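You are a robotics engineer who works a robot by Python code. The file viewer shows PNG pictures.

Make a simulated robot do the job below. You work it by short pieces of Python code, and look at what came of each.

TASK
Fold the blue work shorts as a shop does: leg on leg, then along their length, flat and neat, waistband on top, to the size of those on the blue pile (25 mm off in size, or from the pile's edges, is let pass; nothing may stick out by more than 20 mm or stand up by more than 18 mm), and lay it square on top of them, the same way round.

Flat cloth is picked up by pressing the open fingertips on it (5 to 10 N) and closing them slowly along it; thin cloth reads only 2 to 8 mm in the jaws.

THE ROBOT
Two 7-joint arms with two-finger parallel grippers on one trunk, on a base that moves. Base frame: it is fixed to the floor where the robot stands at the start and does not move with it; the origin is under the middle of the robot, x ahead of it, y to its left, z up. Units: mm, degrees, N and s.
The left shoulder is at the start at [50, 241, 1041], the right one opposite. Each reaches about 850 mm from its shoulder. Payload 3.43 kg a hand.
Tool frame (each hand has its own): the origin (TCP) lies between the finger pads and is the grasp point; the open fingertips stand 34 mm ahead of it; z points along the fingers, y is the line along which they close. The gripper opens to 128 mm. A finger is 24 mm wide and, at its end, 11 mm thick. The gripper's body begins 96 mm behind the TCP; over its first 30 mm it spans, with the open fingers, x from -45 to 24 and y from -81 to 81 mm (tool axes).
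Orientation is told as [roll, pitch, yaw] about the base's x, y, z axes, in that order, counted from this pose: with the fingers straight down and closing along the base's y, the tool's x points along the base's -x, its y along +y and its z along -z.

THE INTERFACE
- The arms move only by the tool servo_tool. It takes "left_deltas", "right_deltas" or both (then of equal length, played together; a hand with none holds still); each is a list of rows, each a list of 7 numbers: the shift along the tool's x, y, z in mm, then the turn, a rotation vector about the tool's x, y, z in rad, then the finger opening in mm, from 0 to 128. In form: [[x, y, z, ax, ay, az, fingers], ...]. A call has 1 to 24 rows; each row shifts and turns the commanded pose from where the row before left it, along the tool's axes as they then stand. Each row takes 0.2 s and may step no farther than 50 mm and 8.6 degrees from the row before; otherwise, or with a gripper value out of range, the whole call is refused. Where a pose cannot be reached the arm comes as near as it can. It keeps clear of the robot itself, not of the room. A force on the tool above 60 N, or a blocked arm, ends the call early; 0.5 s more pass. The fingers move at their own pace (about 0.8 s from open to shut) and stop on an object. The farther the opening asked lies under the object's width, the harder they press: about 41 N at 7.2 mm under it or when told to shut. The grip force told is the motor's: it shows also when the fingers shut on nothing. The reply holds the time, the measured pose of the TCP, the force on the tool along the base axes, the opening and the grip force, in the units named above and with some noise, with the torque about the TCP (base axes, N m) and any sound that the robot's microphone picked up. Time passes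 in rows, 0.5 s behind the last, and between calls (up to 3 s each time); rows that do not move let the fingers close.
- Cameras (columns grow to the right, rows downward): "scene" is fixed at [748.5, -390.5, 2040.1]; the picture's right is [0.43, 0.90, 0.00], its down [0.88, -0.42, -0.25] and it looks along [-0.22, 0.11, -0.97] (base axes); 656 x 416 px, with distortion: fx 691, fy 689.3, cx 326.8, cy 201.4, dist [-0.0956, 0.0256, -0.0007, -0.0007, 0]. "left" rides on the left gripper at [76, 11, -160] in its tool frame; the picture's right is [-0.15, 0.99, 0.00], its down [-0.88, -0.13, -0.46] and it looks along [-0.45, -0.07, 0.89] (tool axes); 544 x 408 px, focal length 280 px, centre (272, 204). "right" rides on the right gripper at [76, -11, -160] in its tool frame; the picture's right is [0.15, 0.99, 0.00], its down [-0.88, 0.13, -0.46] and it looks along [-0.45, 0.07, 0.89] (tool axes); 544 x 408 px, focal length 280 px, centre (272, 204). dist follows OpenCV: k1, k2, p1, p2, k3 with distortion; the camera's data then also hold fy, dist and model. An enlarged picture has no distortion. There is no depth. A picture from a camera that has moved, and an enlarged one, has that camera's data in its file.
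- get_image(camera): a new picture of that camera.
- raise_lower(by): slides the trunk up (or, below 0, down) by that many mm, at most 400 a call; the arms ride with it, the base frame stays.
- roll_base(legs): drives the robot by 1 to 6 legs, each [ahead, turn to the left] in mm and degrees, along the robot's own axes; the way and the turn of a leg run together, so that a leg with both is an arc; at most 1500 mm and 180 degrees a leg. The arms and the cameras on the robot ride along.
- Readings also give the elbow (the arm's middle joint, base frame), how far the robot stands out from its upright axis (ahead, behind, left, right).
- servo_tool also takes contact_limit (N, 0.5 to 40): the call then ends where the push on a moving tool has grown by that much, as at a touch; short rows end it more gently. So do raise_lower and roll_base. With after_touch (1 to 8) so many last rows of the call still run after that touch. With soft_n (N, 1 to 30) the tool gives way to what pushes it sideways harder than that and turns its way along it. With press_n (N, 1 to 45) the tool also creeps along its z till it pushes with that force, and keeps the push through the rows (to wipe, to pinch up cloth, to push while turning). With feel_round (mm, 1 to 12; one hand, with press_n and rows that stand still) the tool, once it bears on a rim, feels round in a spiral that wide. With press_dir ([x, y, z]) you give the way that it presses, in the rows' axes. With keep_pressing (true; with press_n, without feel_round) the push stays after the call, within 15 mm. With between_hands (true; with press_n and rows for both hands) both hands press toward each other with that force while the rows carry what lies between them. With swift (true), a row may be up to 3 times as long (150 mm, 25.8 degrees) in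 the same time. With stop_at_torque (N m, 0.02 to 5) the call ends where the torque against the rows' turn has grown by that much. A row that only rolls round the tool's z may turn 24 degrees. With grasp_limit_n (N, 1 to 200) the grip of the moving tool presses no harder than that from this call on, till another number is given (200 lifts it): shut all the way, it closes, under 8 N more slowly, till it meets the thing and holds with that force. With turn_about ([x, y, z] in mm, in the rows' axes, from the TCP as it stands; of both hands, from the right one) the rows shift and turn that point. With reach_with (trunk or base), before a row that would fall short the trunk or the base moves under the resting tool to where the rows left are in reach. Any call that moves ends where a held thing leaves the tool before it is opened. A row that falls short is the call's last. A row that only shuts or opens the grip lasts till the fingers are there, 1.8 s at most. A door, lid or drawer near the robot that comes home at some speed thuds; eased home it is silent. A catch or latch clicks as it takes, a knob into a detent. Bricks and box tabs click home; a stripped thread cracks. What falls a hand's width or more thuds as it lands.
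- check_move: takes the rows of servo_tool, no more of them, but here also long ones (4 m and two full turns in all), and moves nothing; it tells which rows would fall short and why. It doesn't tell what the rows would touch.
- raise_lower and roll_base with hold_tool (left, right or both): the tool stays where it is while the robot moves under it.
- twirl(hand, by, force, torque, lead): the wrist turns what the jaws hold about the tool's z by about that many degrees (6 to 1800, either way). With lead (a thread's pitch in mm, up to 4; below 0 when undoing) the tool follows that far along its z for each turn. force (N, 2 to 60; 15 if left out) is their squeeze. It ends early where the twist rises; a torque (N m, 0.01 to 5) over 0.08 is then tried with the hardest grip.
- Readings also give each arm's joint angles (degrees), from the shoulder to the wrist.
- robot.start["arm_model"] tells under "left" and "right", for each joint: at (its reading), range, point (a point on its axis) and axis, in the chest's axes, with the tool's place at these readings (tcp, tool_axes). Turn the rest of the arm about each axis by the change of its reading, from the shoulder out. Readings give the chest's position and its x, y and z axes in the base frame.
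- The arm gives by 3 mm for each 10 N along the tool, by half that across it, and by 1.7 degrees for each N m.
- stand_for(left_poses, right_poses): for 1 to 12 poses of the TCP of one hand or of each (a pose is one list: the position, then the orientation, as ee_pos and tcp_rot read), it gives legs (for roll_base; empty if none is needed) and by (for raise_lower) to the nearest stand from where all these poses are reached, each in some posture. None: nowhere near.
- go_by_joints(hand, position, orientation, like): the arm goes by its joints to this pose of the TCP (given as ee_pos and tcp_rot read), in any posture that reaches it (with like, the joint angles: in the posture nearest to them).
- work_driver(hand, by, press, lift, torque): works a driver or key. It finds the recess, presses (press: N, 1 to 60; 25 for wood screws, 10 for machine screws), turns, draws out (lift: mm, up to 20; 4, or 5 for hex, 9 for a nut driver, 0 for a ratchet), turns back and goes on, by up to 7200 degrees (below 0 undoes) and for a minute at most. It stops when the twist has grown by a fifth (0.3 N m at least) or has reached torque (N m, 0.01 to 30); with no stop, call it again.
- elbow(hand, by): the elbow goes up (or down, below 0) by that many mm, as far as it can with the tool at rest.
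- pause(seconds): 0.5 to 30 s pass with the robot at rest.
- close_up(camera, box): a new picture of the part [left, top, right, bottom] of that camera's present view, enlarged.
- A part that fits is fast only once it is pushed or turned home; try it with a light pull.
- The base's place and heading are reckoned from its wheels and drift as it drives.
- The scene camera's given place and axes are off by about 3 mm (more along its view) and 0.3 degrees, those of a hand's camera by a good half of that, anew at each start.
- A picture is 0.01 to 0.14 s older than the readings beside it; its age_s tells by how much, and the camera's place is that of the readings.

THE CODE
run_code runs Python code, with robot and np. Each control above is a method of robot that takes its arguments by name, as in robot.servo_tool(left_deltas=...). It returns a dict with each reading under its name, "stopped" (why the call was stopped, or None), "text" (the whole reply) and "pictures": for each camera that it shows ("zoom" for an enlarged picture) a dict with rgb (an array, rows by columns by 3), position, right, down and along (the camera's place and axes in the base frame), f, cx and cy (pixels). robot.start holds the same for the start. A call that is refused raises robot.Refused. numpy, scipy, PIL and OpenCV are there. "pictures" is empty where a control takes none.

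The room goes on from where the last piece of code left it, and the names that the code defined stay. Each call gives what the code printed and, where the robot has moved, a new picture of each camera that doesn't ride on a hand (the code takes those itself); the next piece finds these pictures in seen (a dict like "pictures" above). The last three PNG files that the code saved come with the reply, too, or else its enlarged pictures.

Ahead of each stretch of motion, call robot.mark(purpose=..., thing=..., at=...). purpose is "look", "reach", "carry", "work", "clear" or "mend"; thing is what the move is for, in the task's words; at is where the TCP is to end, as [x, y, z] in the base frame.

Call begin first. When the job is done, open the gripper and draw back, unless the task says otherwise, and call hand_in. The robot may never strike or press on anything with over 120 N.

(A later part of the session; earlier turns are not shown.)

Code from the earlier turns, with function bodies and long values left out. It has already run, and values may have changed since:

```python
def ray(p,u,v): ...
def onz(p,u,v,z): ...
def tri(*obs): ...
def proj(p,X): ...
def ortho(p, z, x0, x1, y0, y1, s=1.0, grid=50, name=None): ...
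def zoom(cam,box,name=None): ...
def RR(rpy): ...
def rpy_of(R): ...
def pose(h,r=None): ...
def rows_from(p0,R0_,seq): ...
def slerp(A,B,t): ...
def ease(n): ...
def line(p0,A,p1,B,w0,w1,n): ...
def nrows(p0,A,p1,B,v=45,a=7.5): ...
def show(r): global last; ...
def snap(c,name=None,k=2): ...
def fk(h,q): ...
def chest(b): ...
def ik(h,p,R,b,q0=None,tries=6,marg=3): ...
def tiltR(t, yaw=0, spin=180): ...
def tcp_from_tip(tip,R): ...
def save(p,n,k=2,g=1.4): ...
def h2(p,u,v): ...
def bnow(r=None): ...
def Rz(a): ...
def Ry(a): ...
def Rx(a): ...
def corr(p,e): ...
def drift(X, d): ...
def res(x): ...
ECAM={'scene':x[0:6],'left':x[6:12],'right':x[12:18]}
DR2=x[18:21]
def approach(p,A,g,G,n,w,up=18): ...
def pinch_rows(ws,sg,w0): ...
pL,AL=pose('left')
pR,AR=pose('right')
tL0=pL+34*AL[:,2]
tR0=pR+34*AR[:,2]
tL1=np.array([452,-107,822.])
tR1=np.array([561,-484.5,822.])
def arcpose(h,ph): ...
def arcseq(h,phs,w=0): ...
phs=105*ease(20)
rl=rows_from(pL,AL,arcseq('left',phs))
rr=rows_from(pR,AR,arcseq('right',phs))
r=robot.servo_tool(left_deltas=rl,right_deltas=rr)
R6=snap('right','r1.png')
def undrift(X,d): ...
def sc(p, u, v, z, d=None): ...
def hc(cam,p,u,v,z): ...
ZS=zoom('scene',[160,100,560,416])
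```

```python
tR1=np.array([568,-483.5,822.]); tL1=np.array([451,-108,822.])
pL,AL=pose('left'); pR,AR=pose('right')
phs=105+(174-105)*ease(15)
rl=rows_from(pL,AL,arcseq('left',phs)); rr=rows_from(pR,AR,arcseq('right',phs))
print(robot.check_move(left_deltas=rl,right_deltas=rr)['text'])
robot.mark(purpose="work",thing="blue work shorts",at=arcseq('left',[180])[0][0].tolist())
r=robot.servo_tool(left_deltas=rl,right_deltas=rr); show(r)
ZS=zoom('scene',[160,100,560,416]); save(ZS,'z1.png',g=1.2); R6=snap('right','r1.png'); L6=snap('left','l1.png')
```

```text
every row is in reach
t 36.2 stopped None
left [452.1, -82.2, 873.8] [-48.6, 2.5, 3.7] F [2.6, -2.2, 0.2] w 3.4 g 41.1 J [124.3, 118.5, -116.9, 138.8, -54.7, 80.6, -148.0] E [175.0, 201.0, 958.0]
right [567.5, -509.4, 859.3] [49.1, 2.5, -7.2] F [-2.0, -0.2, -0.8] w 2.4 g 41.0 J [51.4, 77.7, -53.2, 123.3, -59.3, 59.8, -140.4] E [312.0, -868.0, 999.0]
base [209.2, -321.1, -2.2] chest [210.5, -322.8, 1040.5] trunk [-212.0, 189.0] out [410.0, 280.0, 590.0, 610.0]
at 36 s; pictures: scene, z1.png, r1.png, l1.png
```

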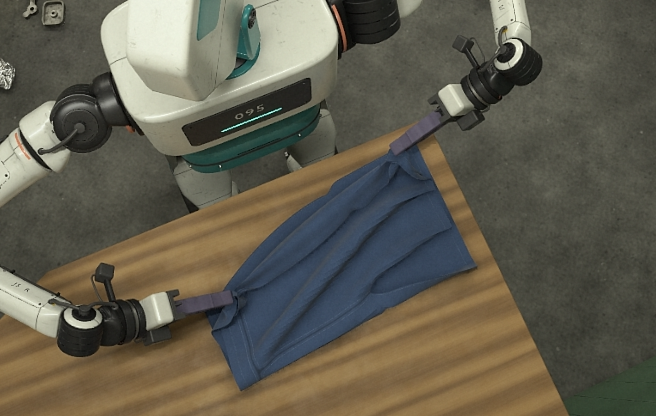

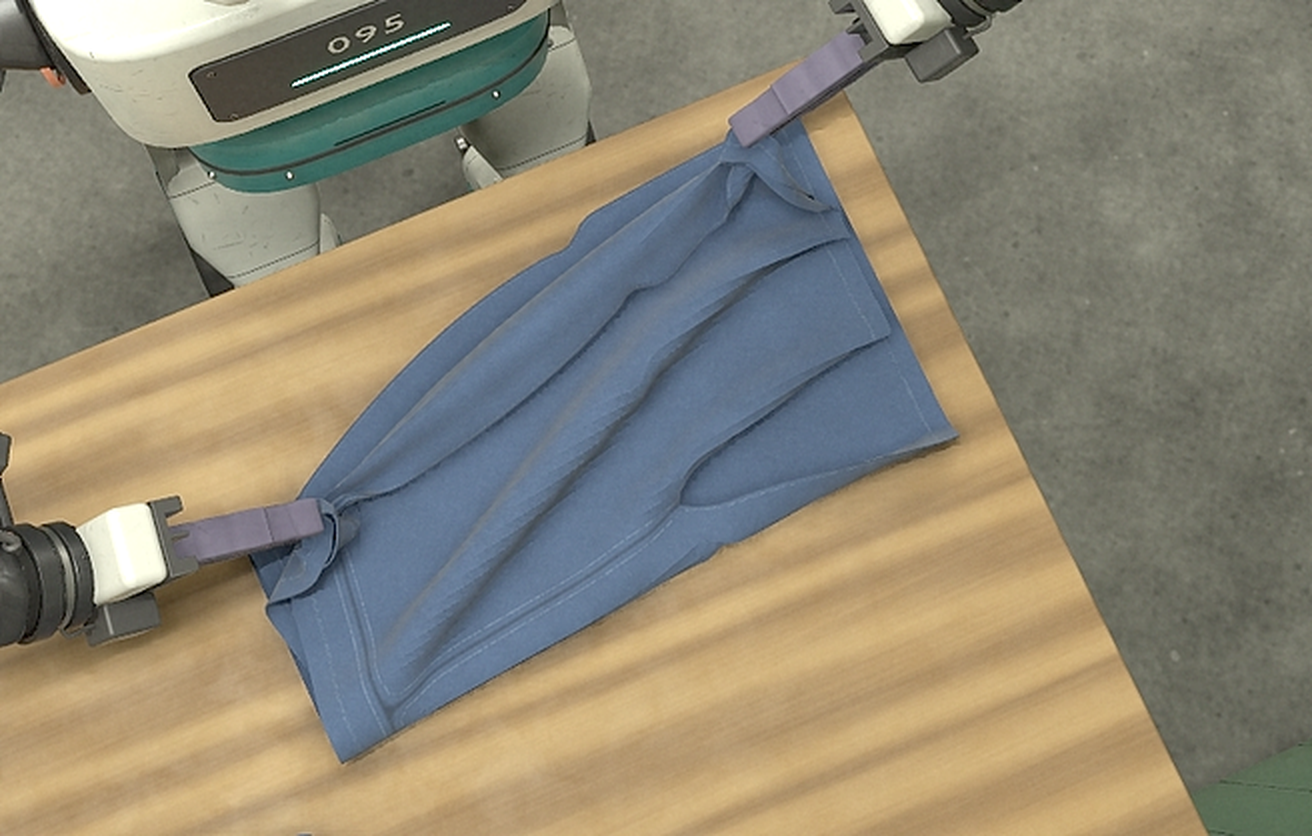

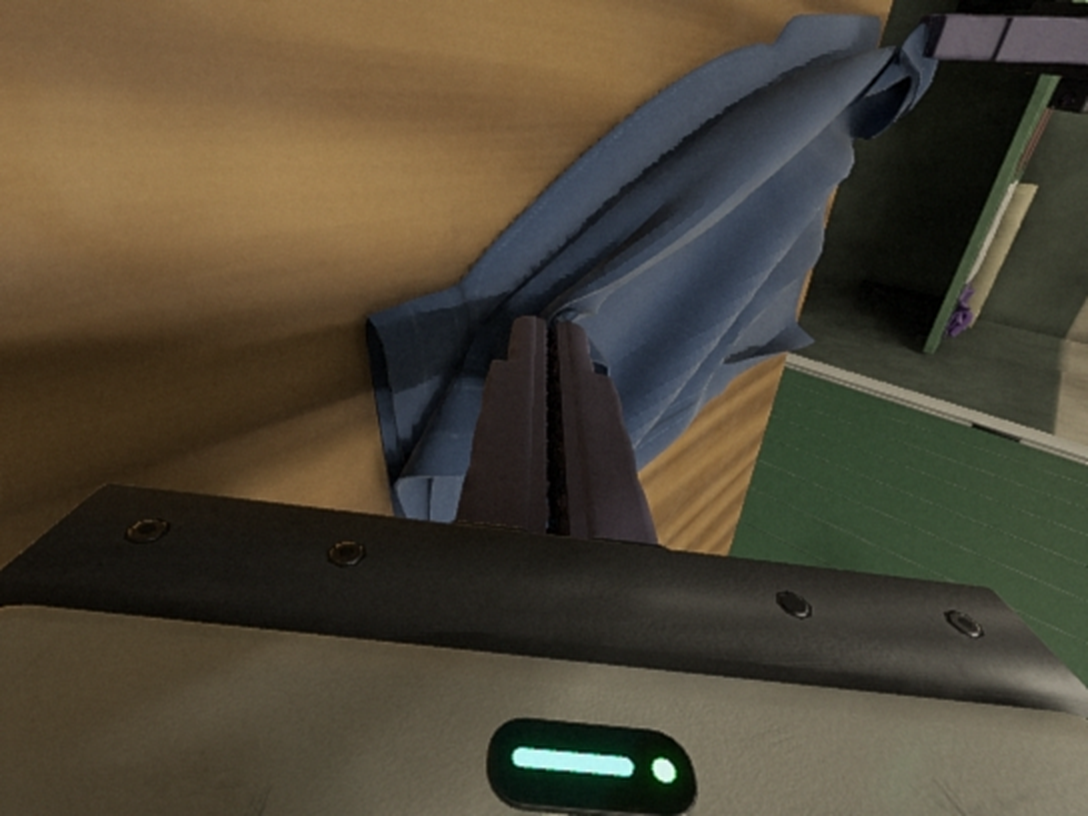

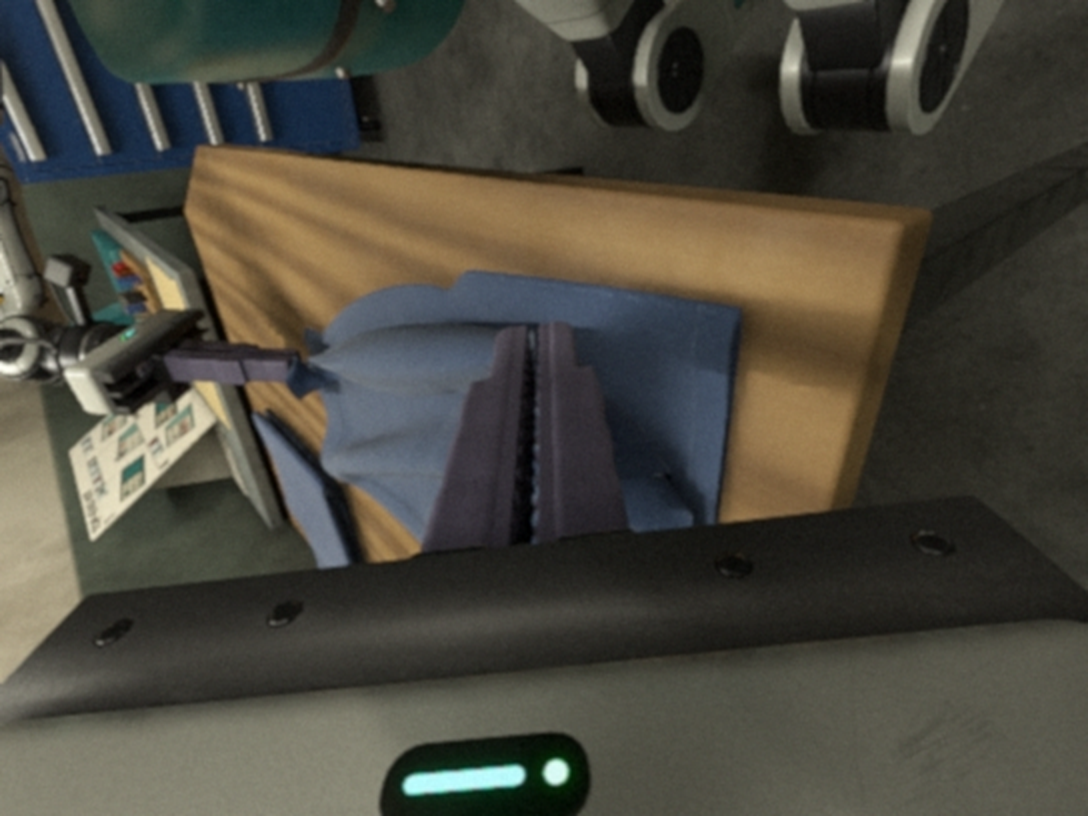

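```python
print('crotch',sc(ZS,681,500,812),'fold at crotch',sc(ZS,715,548,806),'fold waist',sc(ZS,342,763,808),'seam waist',sc(ZS,392,712,812),'top inner hem',sc(ZS,889,335,812),'low inner hem',sc(ZS,958,437,808))
save(zoom('scene',[350,125,470,215]),'z1.png',g=1.5); save(zoom('scene',[190,260,310,350]),'z2.png',g=1.5); save(zoom('right',[260,0,480,200]),'z3.png',g=1.5)
```

```text
crotch [ 661.5 -254.9  812. ] fold at crotch [ 700.2 -247.4  806. ] fold waist [ 723.3 -533.4  808. ] seam waist [ 707.3 -490.   812. ] top inner hem [618.9 -73.  812. ] low inner hem [702.5 -61.9 808. ]
at 36 s; pictures: z1.png, z2.png, z3.png
```

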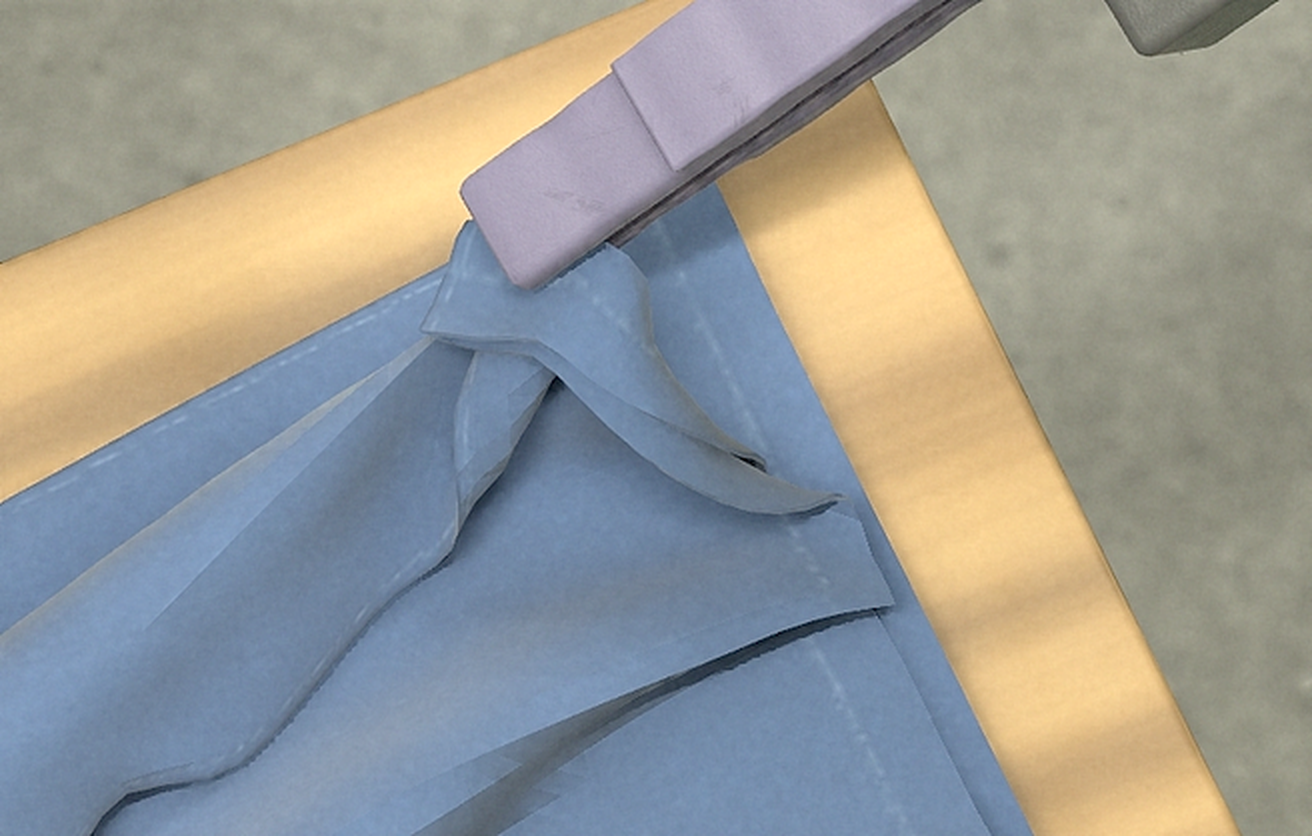

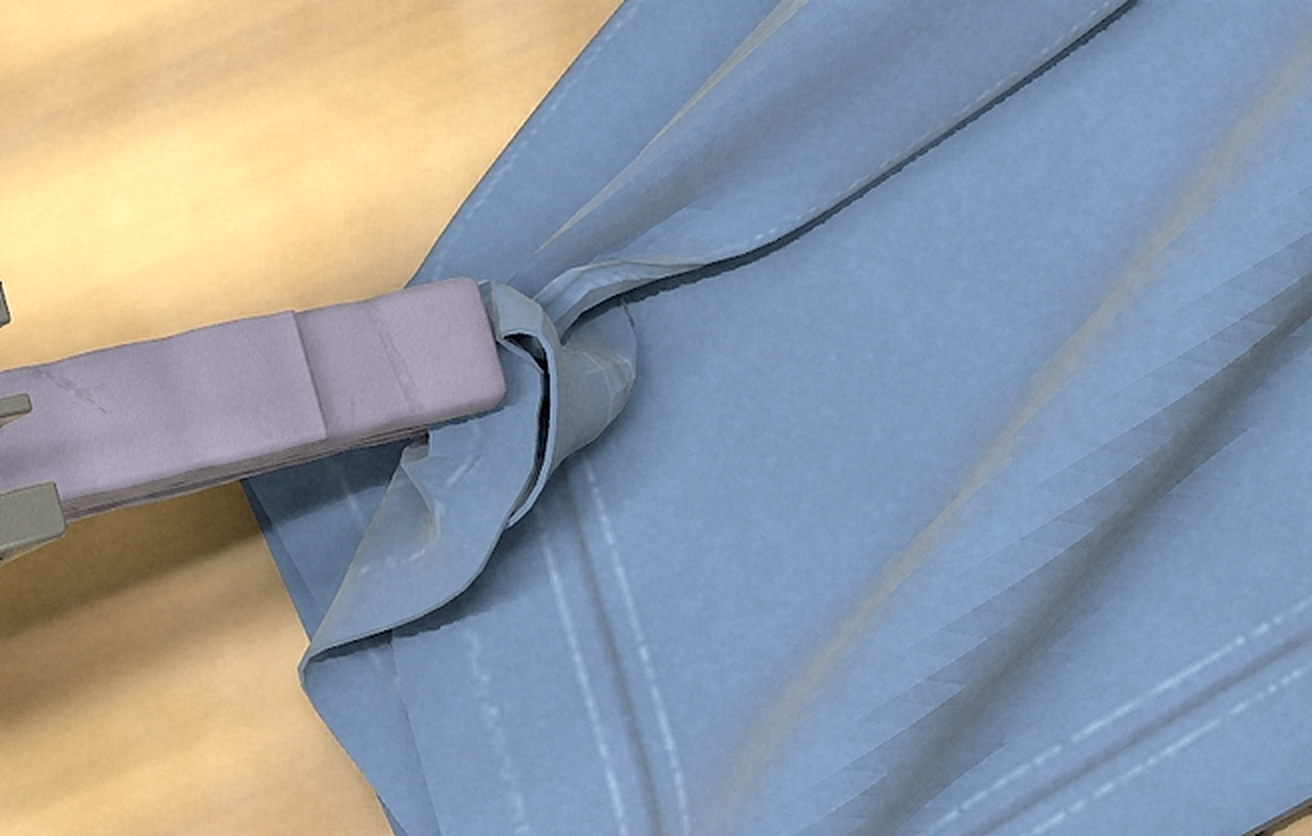

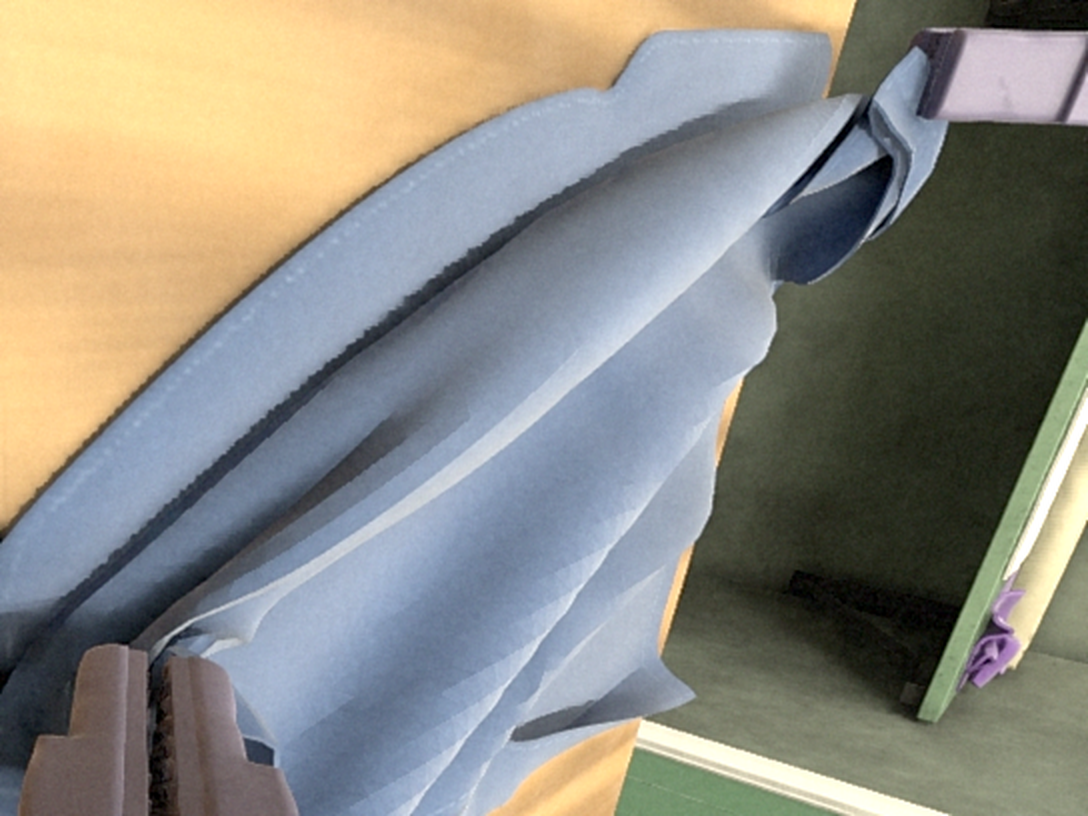

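```python
def oriL(s): return tiltR(47+3*s-12*np.sin(np.pi*s),-1.4-90*s,180-90*s)
def oriR(s): return tiltR(22.8+27.2*s,-1.8+90*s,180+90*s)
CL=np.array([752,-114.]); CR=np.array([748,-489.]); LL=298; LR=176
def up_tip(h,u):
    C,Lh=(CL,LL) if h=='left' else (CR,LR)
    return np.array([C[0]+u,C[1],803+Lh-u])
pL,AL=pose('left'); pR,AR=pose('right')
def mk(h,p,A,ori):
    t0=p+34*A[:,2]; t1=up_tip(h,-40); t2=up_tip(h,12); out=[]
    for t in ease(16):
        R=ori(0.967+(0.68-0.967)*t); out.append((tcp_from_tip(t0*(1-t)+t1*t,R),R,0))
    for t in ease(6):
        R=ori(0.68); out.append((tcp_from_tip(t1*(1-t)+t2*t,R),R,0))
    return out
sL=mk('left',pL,AL,oriL); sR=mk('right',pR,AR,oriR)
print([round(np.linalg.norm(a[0]+34*a[1][:,2]-b[0]-34*b[1][:,2])) for a,b in zip(sL,sR)])
rl=rows_from(pL,AL,sL); rr=rows_from(pR,AR,sR)
t=robot.check_move(left_deltas=rl,right_deltas=rr)['text']; print(t)
if 'every row' in t:
    robot.mark(purpose="mend",thing="blue work shorts",at=sL[-1][0].tolist())
    r=robot.servo_tool(left_deltas=rl,right_deltas=rr); show(r)
    ZS=zoom('scene',[160,100,560,416]); save(ZS,'z1.png',g=1.2); R6=snap('right','r1.png'); L6=snap('left','l1.png')
```

```text
[393, 392, 390, 389, 388, 387, 386, 386, 386, 387, 388, 389, 390, 392, 393, 394, 394, 394, 394, 394, 394, 394]
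every row is in reach
t 41.6 stopped None
left [754.4, -96.0, 1115.0] [-35.7, 17.7, 50.2] F [0.4, -2.2, -0.3] w 3.4 g 40.8 J [130.3, 52.6, -103.2, 76.5, -48.6, 81.0, -93.7] E [436.0, 145.0, 1169.0]
right [748.5, -508.1, 994.3] [37.7, 18.1, -53.0] F [-1.7, 1.2, -0.5] w 2.4 g 41.2 J [84.0, 49.9, -57.1, 94.7, -80.1, 78.8, -77.8] E [456.0, -800.0, 1029.0]
base [209.2, -321.1, -2.2] chest [210.6, -322.8, 1040.9] trunk [-212.0, 189.0] out [580.0, 280.0, 540.0, 540.0]
at 42 s; pictures: scene, z1.png, r1.png, l1.png
```

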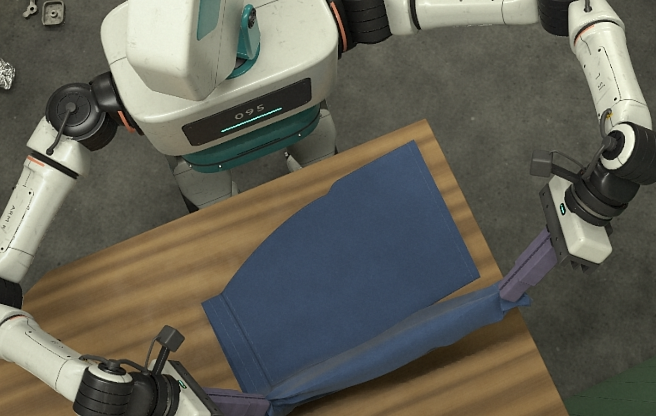

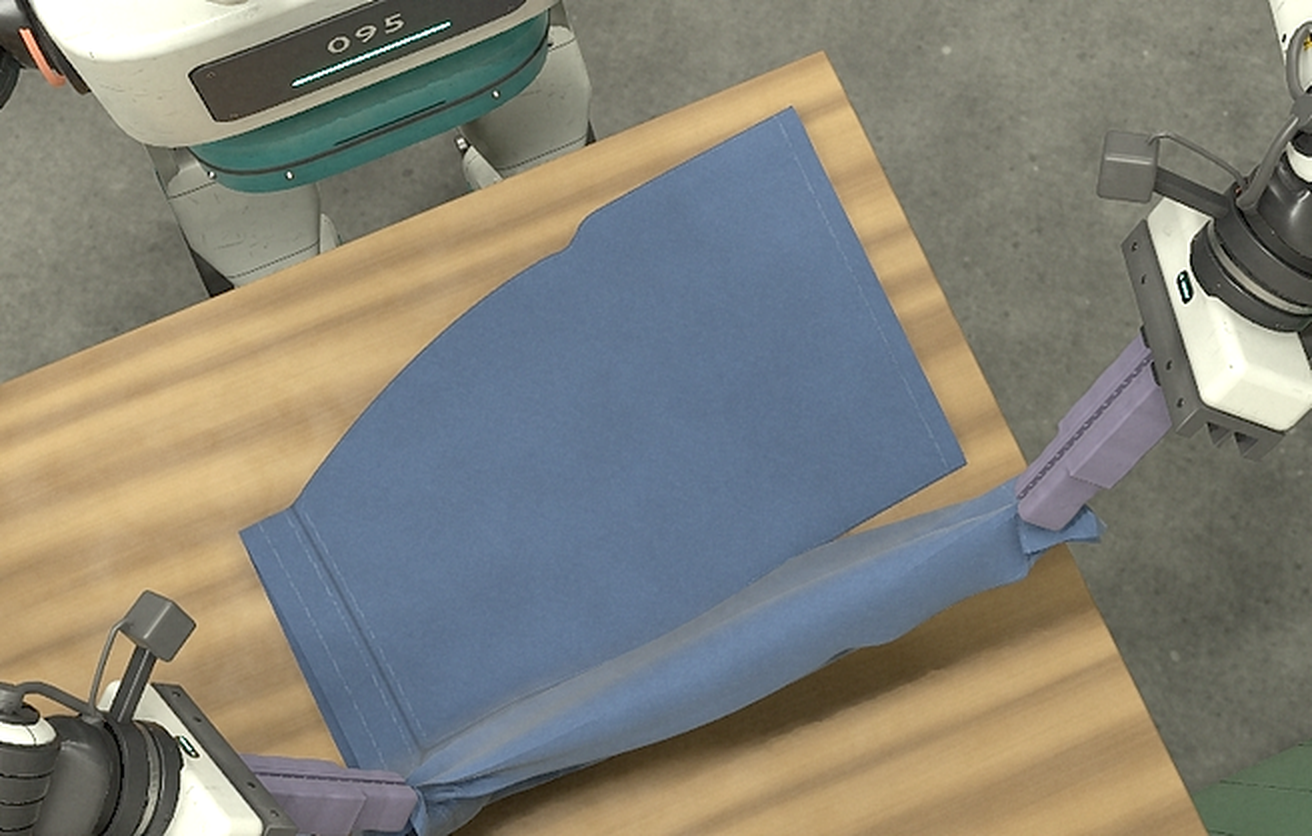

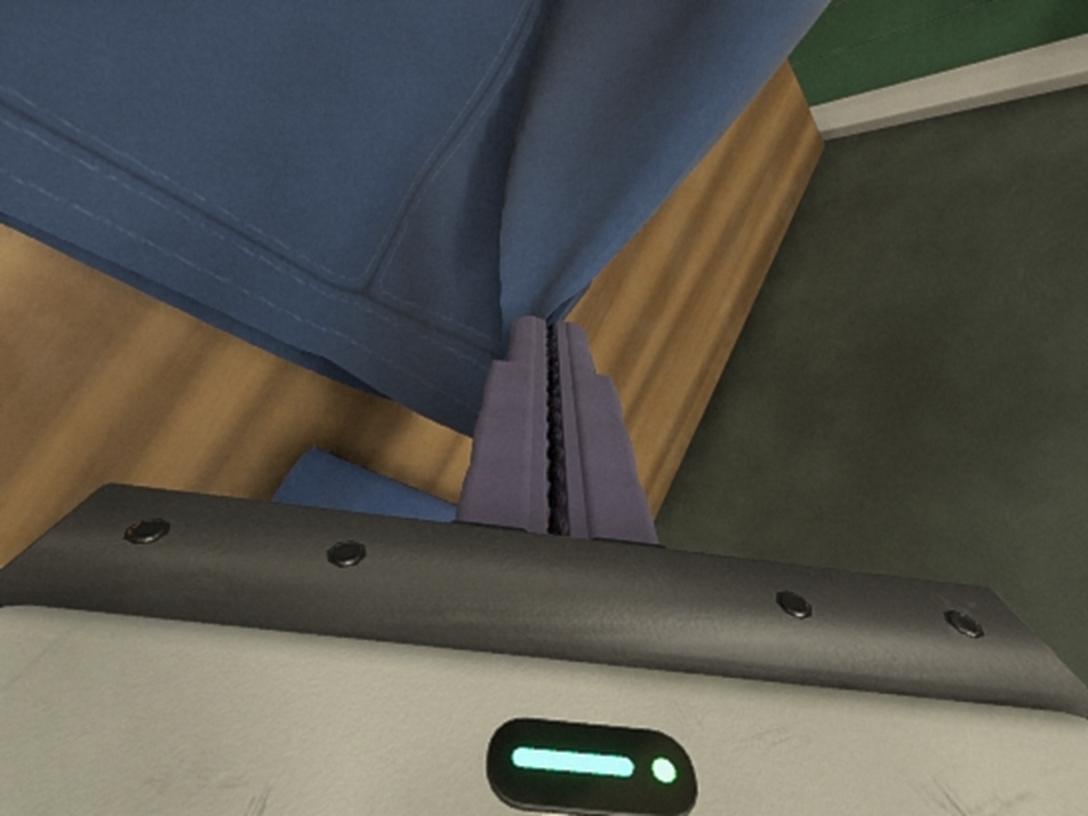

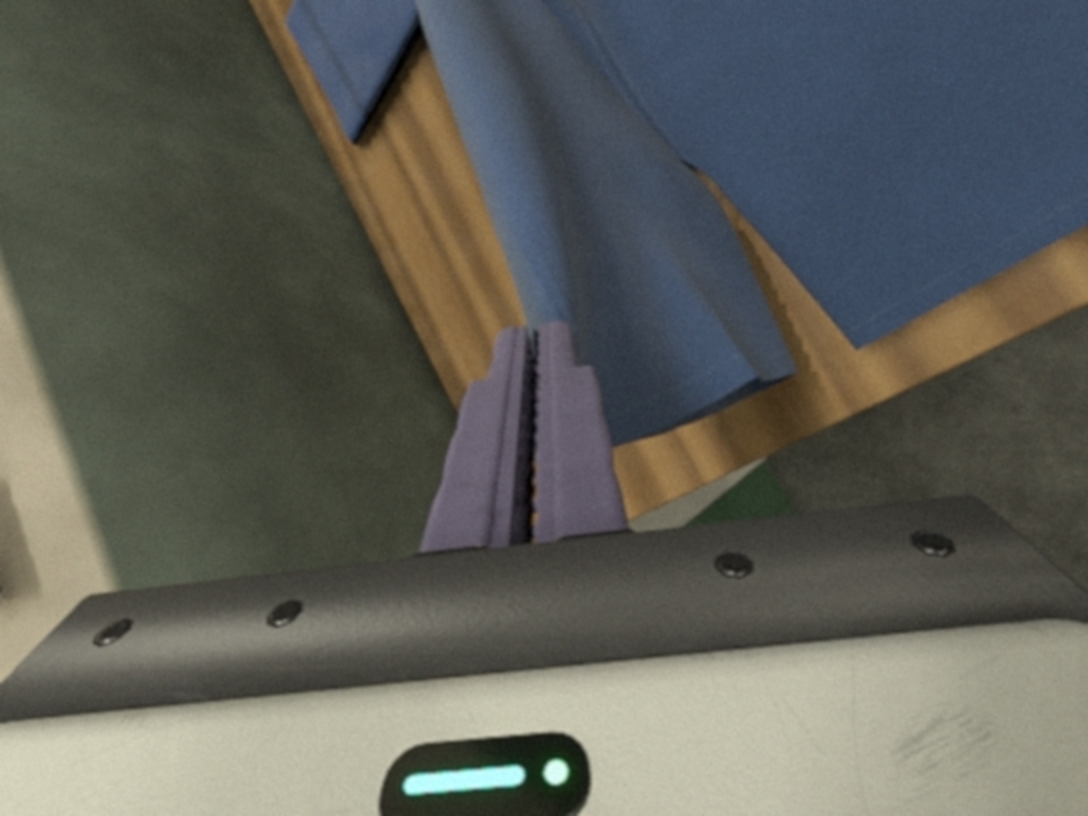

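```python
for z in (805,820,835,850): print(z,hc('left',L6,794,375,z))
print('low inner hem',hc('left',L6,859,349,805),sc(ZS,966,463,805))
print('junction',hc('right',R6,365,291,808),hc('right',R6,365,291,815))
print('near waist',sc(ZS,240,531,811))
save(zoom('left',[280,60,460,240]),'z1.png',g=1.6)
```

```text
805 [766.7 -68.7 805. ]
820 [762.9 -68.3 820. ]
835 [759.1 -67.9 835. ]
850 [755.4 -67.4 850. ]
low inner hem [720.6 -61.2 805. ] [720.7 -64.5 805. ]
junction [ 742.8 -471.6  808. ] [ 740.7 -473.2  815. ]
near waist [ 554.2 -536.2  811. ]
at 42 s; pictures: z1.png
```

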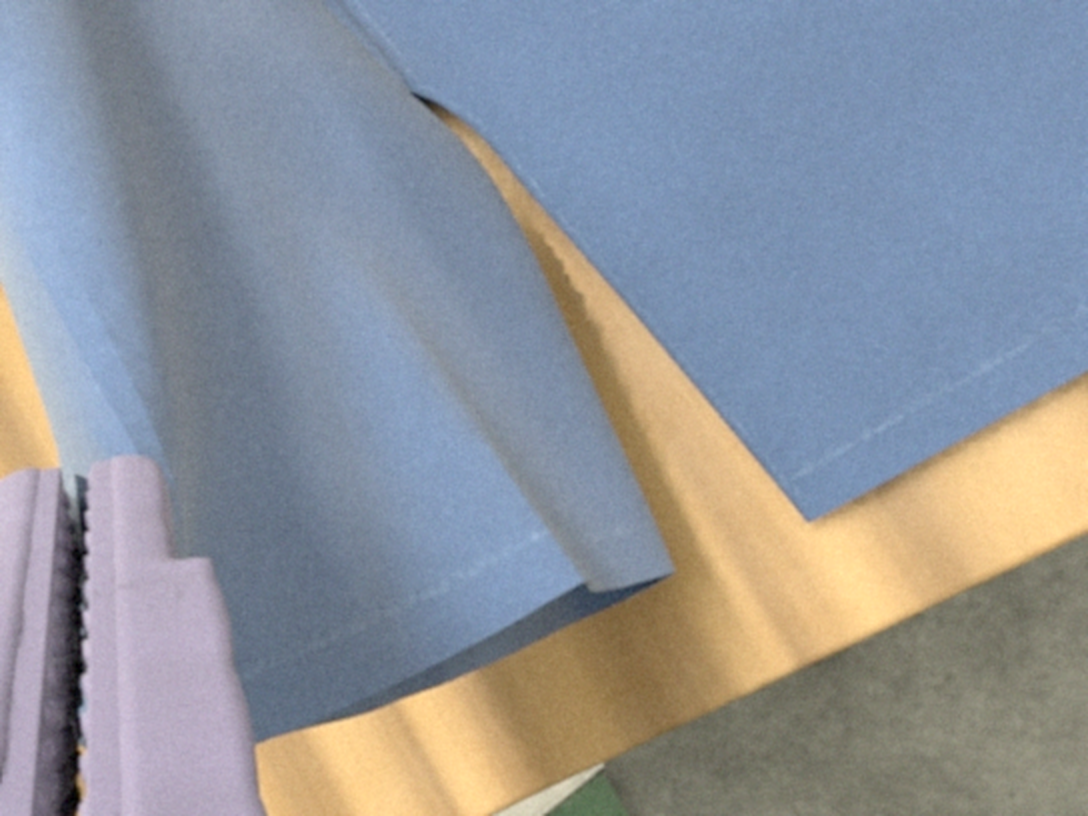

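```python
PL=np.array([452,-107.]); PR=np.array([568,-484.])
def gfold(tau):
    QL=CL+tau*(PL-CL); QR=CR+tau*(PR-CR); d=(QL-QR)/np.linalg.norm(QL-QR); out=[]
    dl=np.interp(tau,[-0.05,0.08,0.18,0.8,1],[0,6,12,13,17])
    for P_,Q in ((PL,QL),(PR,QR)):
        F=Q+d*((P_-Q)@d); out.append(np.array([*F,803+np.linalg.norm(P_-F)+dl]))
    return out
pL,AL=pose('left'); pR,AR=pose('right')
t0L=pL+34*AL[:,2]; t0R=pR+34*AR[:,2]
sL=[];sR=[]
for t in ease(24):
    tau=-0.04+1.04*t
    a,b_=gfold(tau)
    if tau<0.1:
        k=(tau+0.04)/0.14; a1,b1=gfold(0.1); a=t0L*(1-k)+a1*k; b_=t0R*(1-k)+b1*k
    s=0.68+0.32*t**1.5
    sL.append((tcp_from_tip(a,oriL(s)),oriL(s),0)); sR.append((tcp_from_tip(b_,oriR(s)),oriR(s),0))
    print(round(tau,2),a.round(),b_.round(),round(np.linalg.norm(a-b_)))
rl=rows_from(pL,AL,sL); rr=rows_from(pR,AR,sR)
t=robot.check_move(left_deltas=rl,right_deltas=rr)['text']; print(t)
if 'every row' in t:
    robot.mark(purpose="work",thing="blue work shorts",at=sL[-1][0].tolist())
    r=robot.servo_tool(left_deltas=rl,right_deltas=rr); show(r)
    ZS=zoom('scene',[160,100,560,416]); save(ZS,'z1.png',g=1.2); R6=snap('right','r1.png'); L6=snap('left','l1.png')
```

```text
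-0.02 [ 757. -113. 1087.] [ 755. -487.  969.] 393
0.01 [ 748. -110. 1085.] [ 749. -486.  970.] 393
0.05 [ 738. -106. 1083.] [ 741. -484.  971.] 394
0.09 [ 726. -103. 1081.] [ 733. -481.  972.] 394
0.13 [ 714.  -99. 1074.] [ 725. -479.  969.] 394
0.17 [ 700.  -96. 1063.] [ 717. -477.  963.] 394
0.22 [ 685.  -93. 1049.] [ 708. -476.  955.] 394
0.27 [ 670.  -91. 1034.] [ 699. -474.  946.] 394
0.32 [ 654.  -89. 1018.] [ 689. -473.  937.] 394
0.37 [ 638.  -87. 1002.] [ 679. -472.  927.] 394
0.43 [621. -86. 986.] [ 669. -471.  918.] 394
0.48 [604. -85. 969.] [ 659. -471.  908.] 394
0.53 [588. -85. 953.] [ 649. -471.  898.] 394
0.59 [571. -86. 937.] [ 640. -471.  888.] 394
0.64 [555. -87. 921.] [ 630. -472.  879.] 394
0.69 [540. -89. 906.] [ 621. -473.  870.] 394
0.74 [525. -90. 891.] [ 612. -474.  861.] 394
0.79 [512. -93. 877.] [ 604. -475.  853.] 394
0.83 [499. -95. 865.] [ 596. -477.  846.] 394
0.87 [487. -98. 854.] [ 589. -478.  839.] 394
0.91 [ 476. -100.  843.] [ 582. -480.  833.] 394
0.95 [ 467. -103.  834.] [ 577. -481.  828.] 394
0.98 [ 459. -105.  826.] [ 572. -483.  824.] 394
1.0 [ 452. -107.  820.] [ 568. -484.  820.] 394
every row is in reach
t 47.9 stopped None
left [451.6, -80.2, 843.7] [-49.6, 0.1, -1.2] F [3.2, 0.0, 0.2] w 3.4 g 40.9 J [122.5, 118.1, -123.5, 136.2, -57.2, 78.4, -159.2] E [175.0, 201.0, 961.0]
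right [567.4, -509.6, 841.8] [50.0, 0.3, -1.7] F [1.6, -1.3, -1.1] w 2.4 g 41.3 J [50.2, 75.9, -55.1, 120.3, -58.1, 60.8, -149.7] E [318.0, -865.0, 991.0]
base [209.2, -321.1, -2.2] chest [210.6, -322.8, 1041.0] trunk [-212.0, 189.0] out [410.0, 280.0, 590.0, 600.0]
at 48 s; pictures: scene, z1.png, r1.png, l1.png
```

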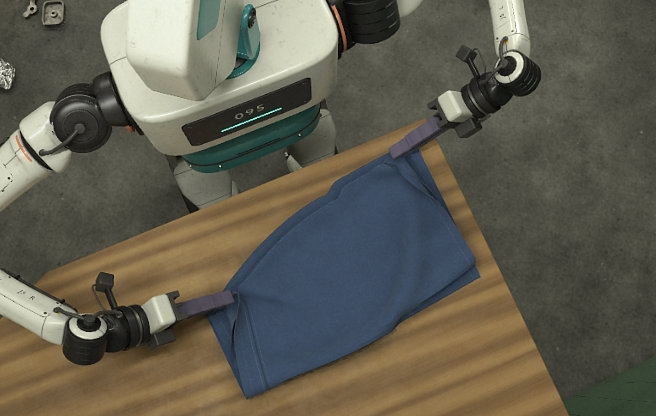

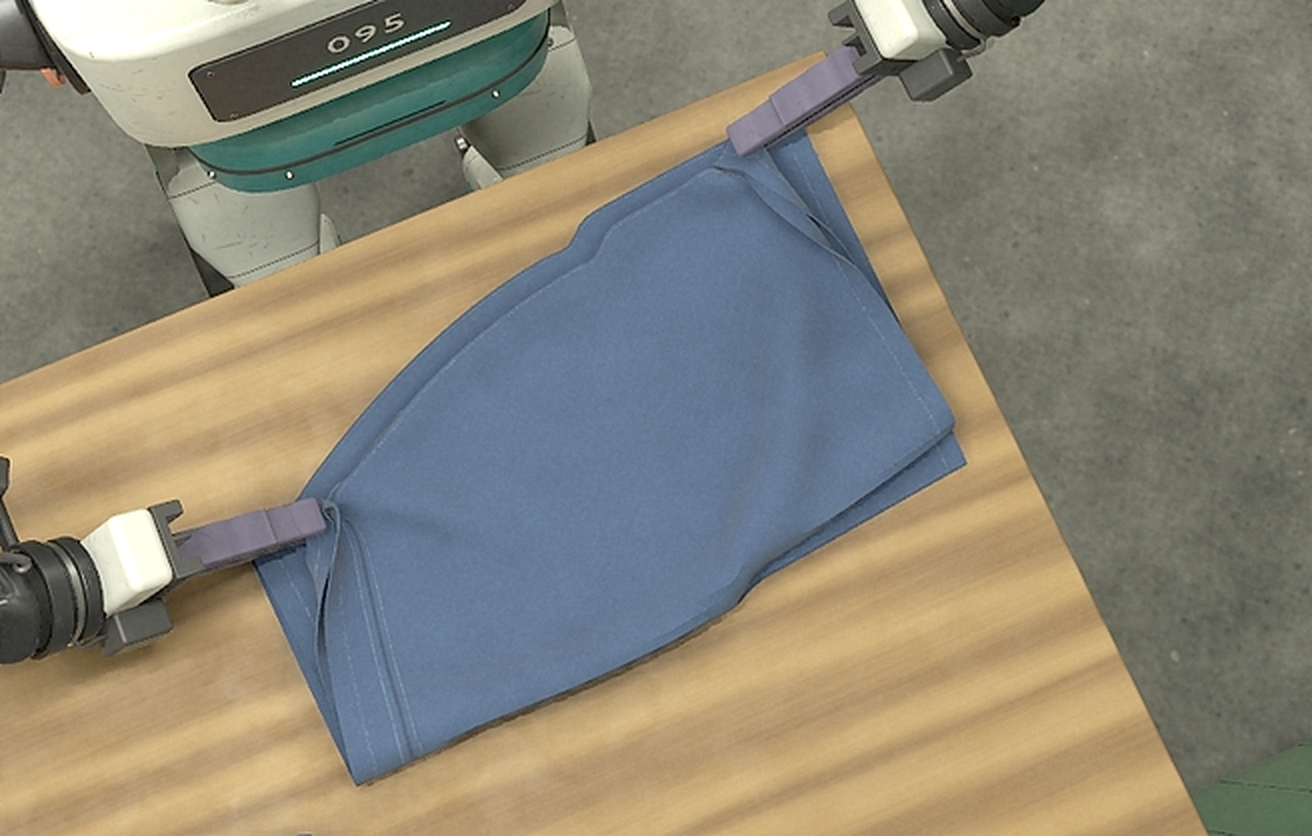

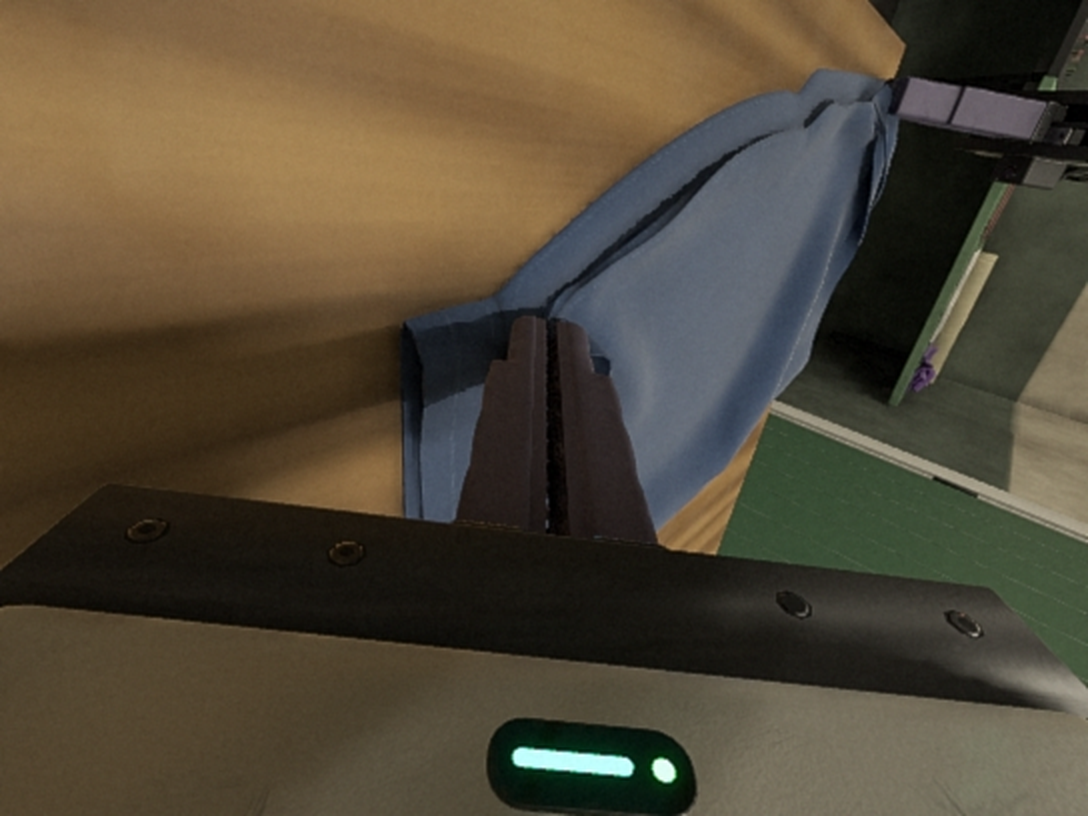

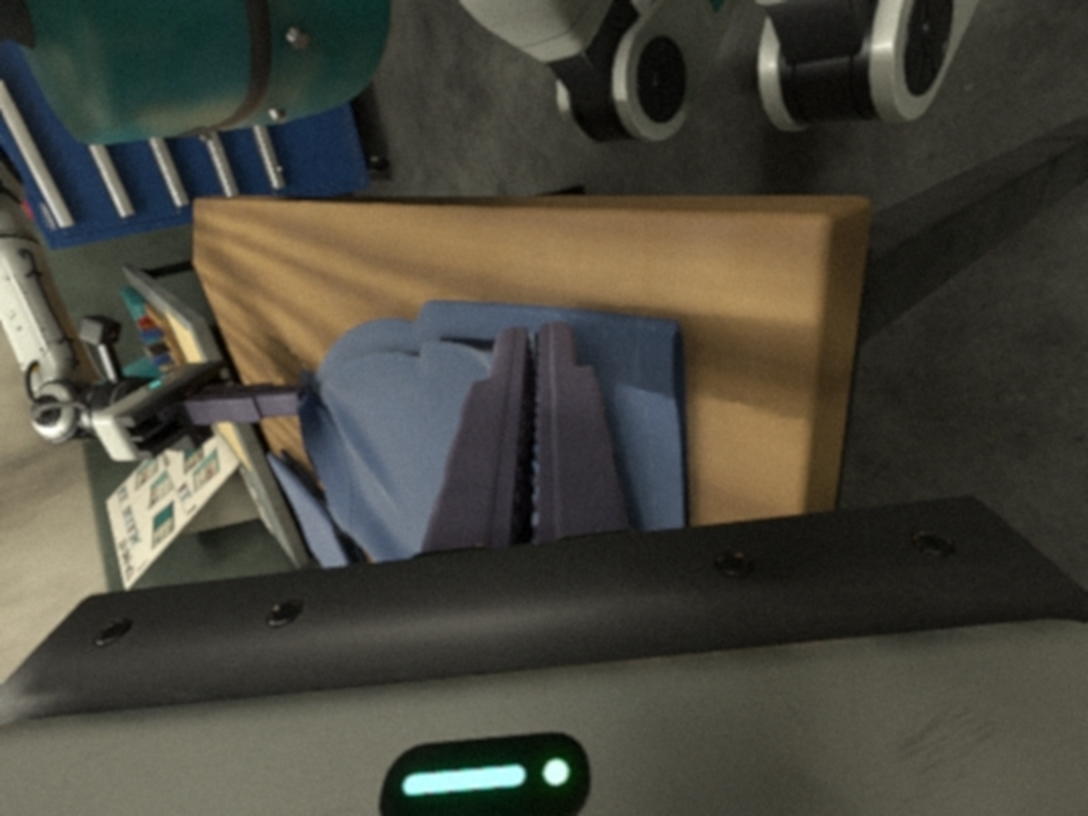

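```python
def cam_in_odo(p,d):
    q=corr(p,ECAM['scene']); M=Rz(-d[2])
    q['position']=undrift(q['position'],d)
    for k in ('right','down','along'): q[k]=M@q[k]
    return q
def bright(p,g=1.5):
    q=dict(p); q['rgb']=np.clip((p['rgb']/255)**0.8*g*255,0,255).astype(np.uint8); return q
ZS2=zoom('scene',[190,125,495,410])
a=ortho(bright(cam_in_odo(ZS,DR2)),810,400,800,-580,-20,2.2,name='o1.png')
save(zoom('scene',[300,125,470,235]),'z1.png',g=1.5); save(zoom('scene',[190,240,350,410]),'z2.png',g=1.5)
```

```text
at 48 s; pictures: o1.png, z1.png, z2.png
```

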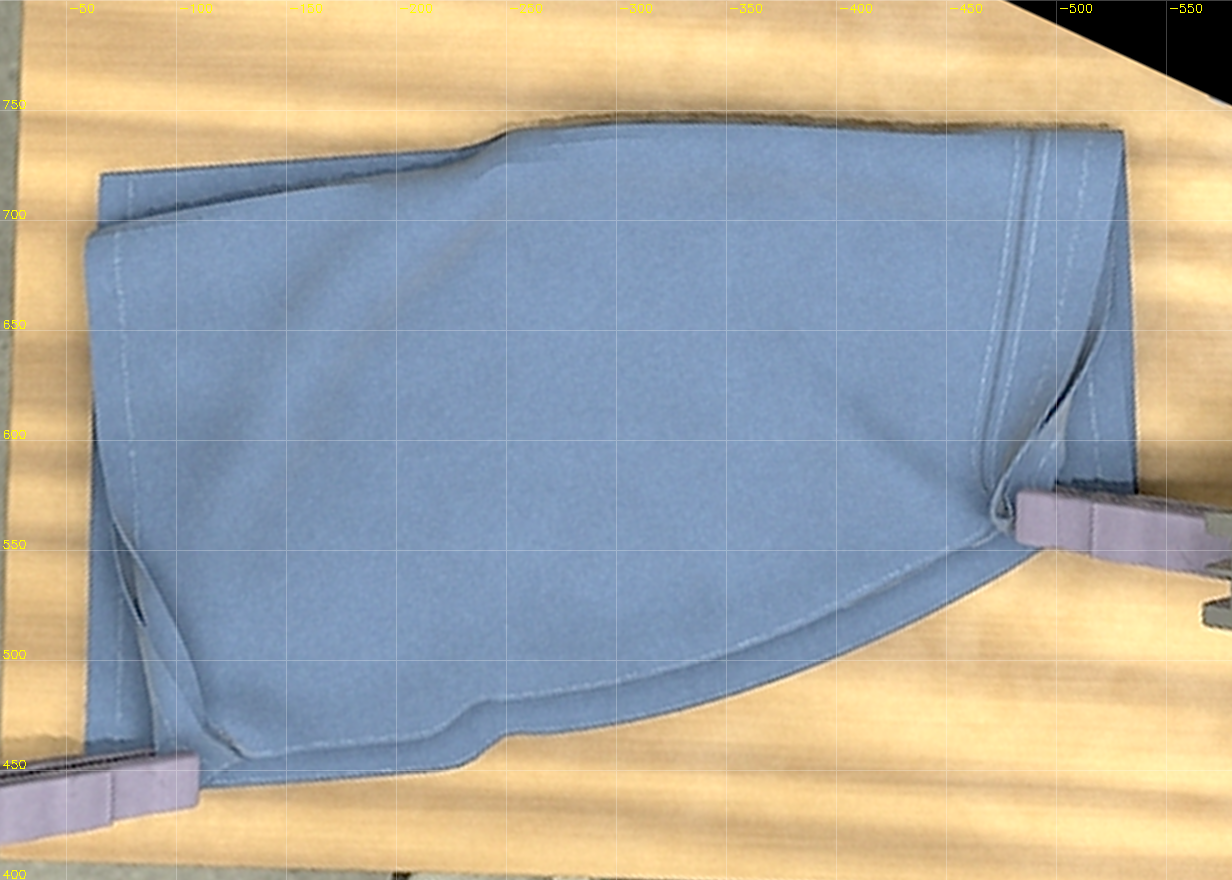

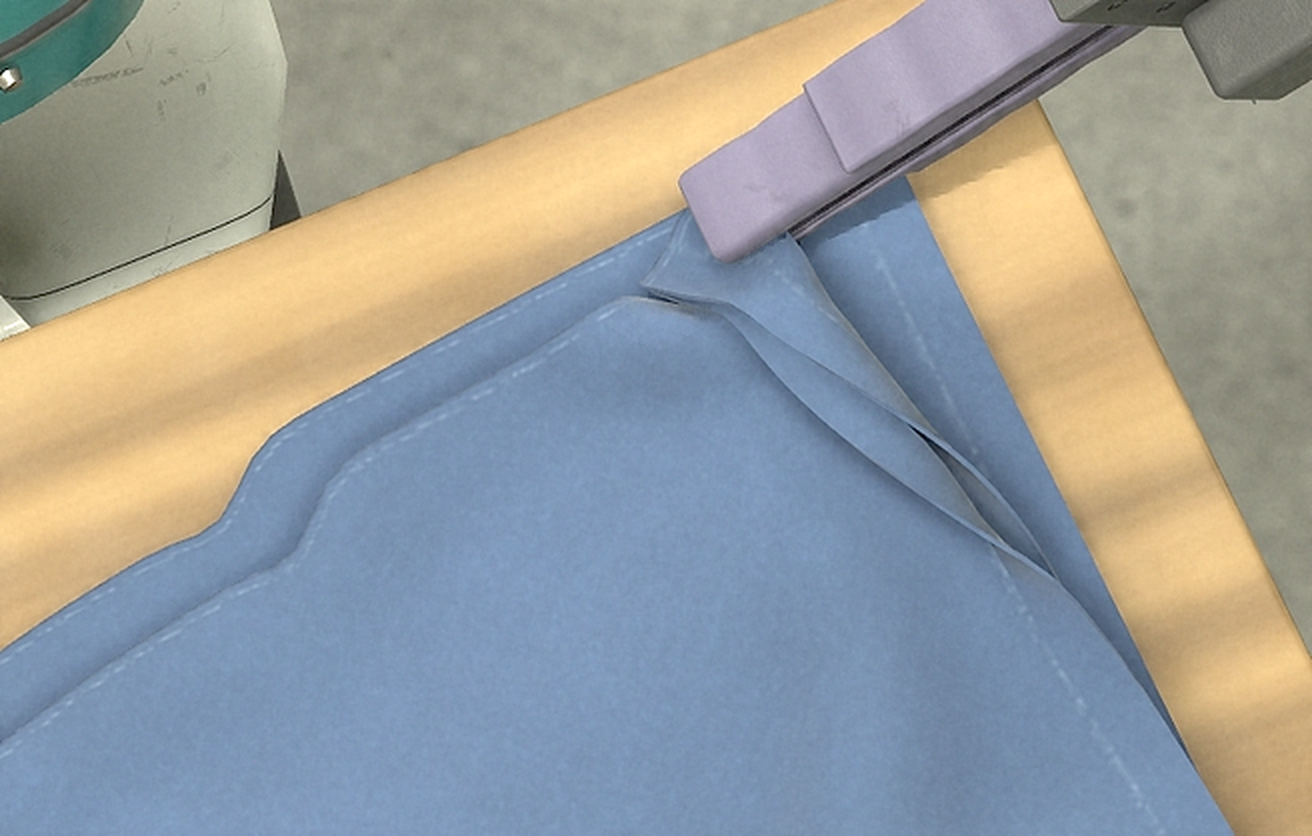

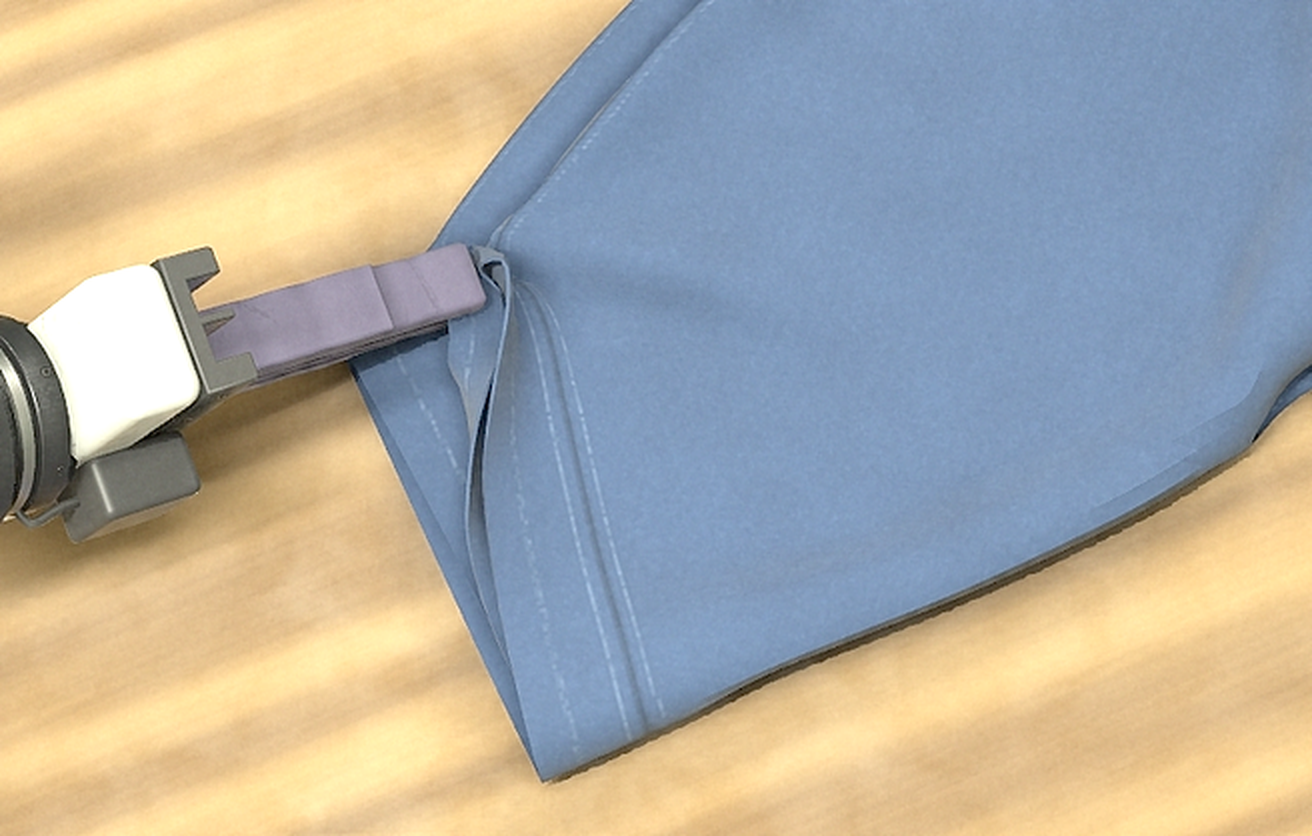

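```python
save(zoom('scene',[385,240,495,345]),'z1.png',g=1.5); save(zoom('scene',[435,235,495,295]),'z2.png',g=1.5); save(zoom('right',[350,90,470,250]),'z3.png',g=1.8)
```

```text
at 48 s; pictures: z1.png, z2.png, z3.png
```

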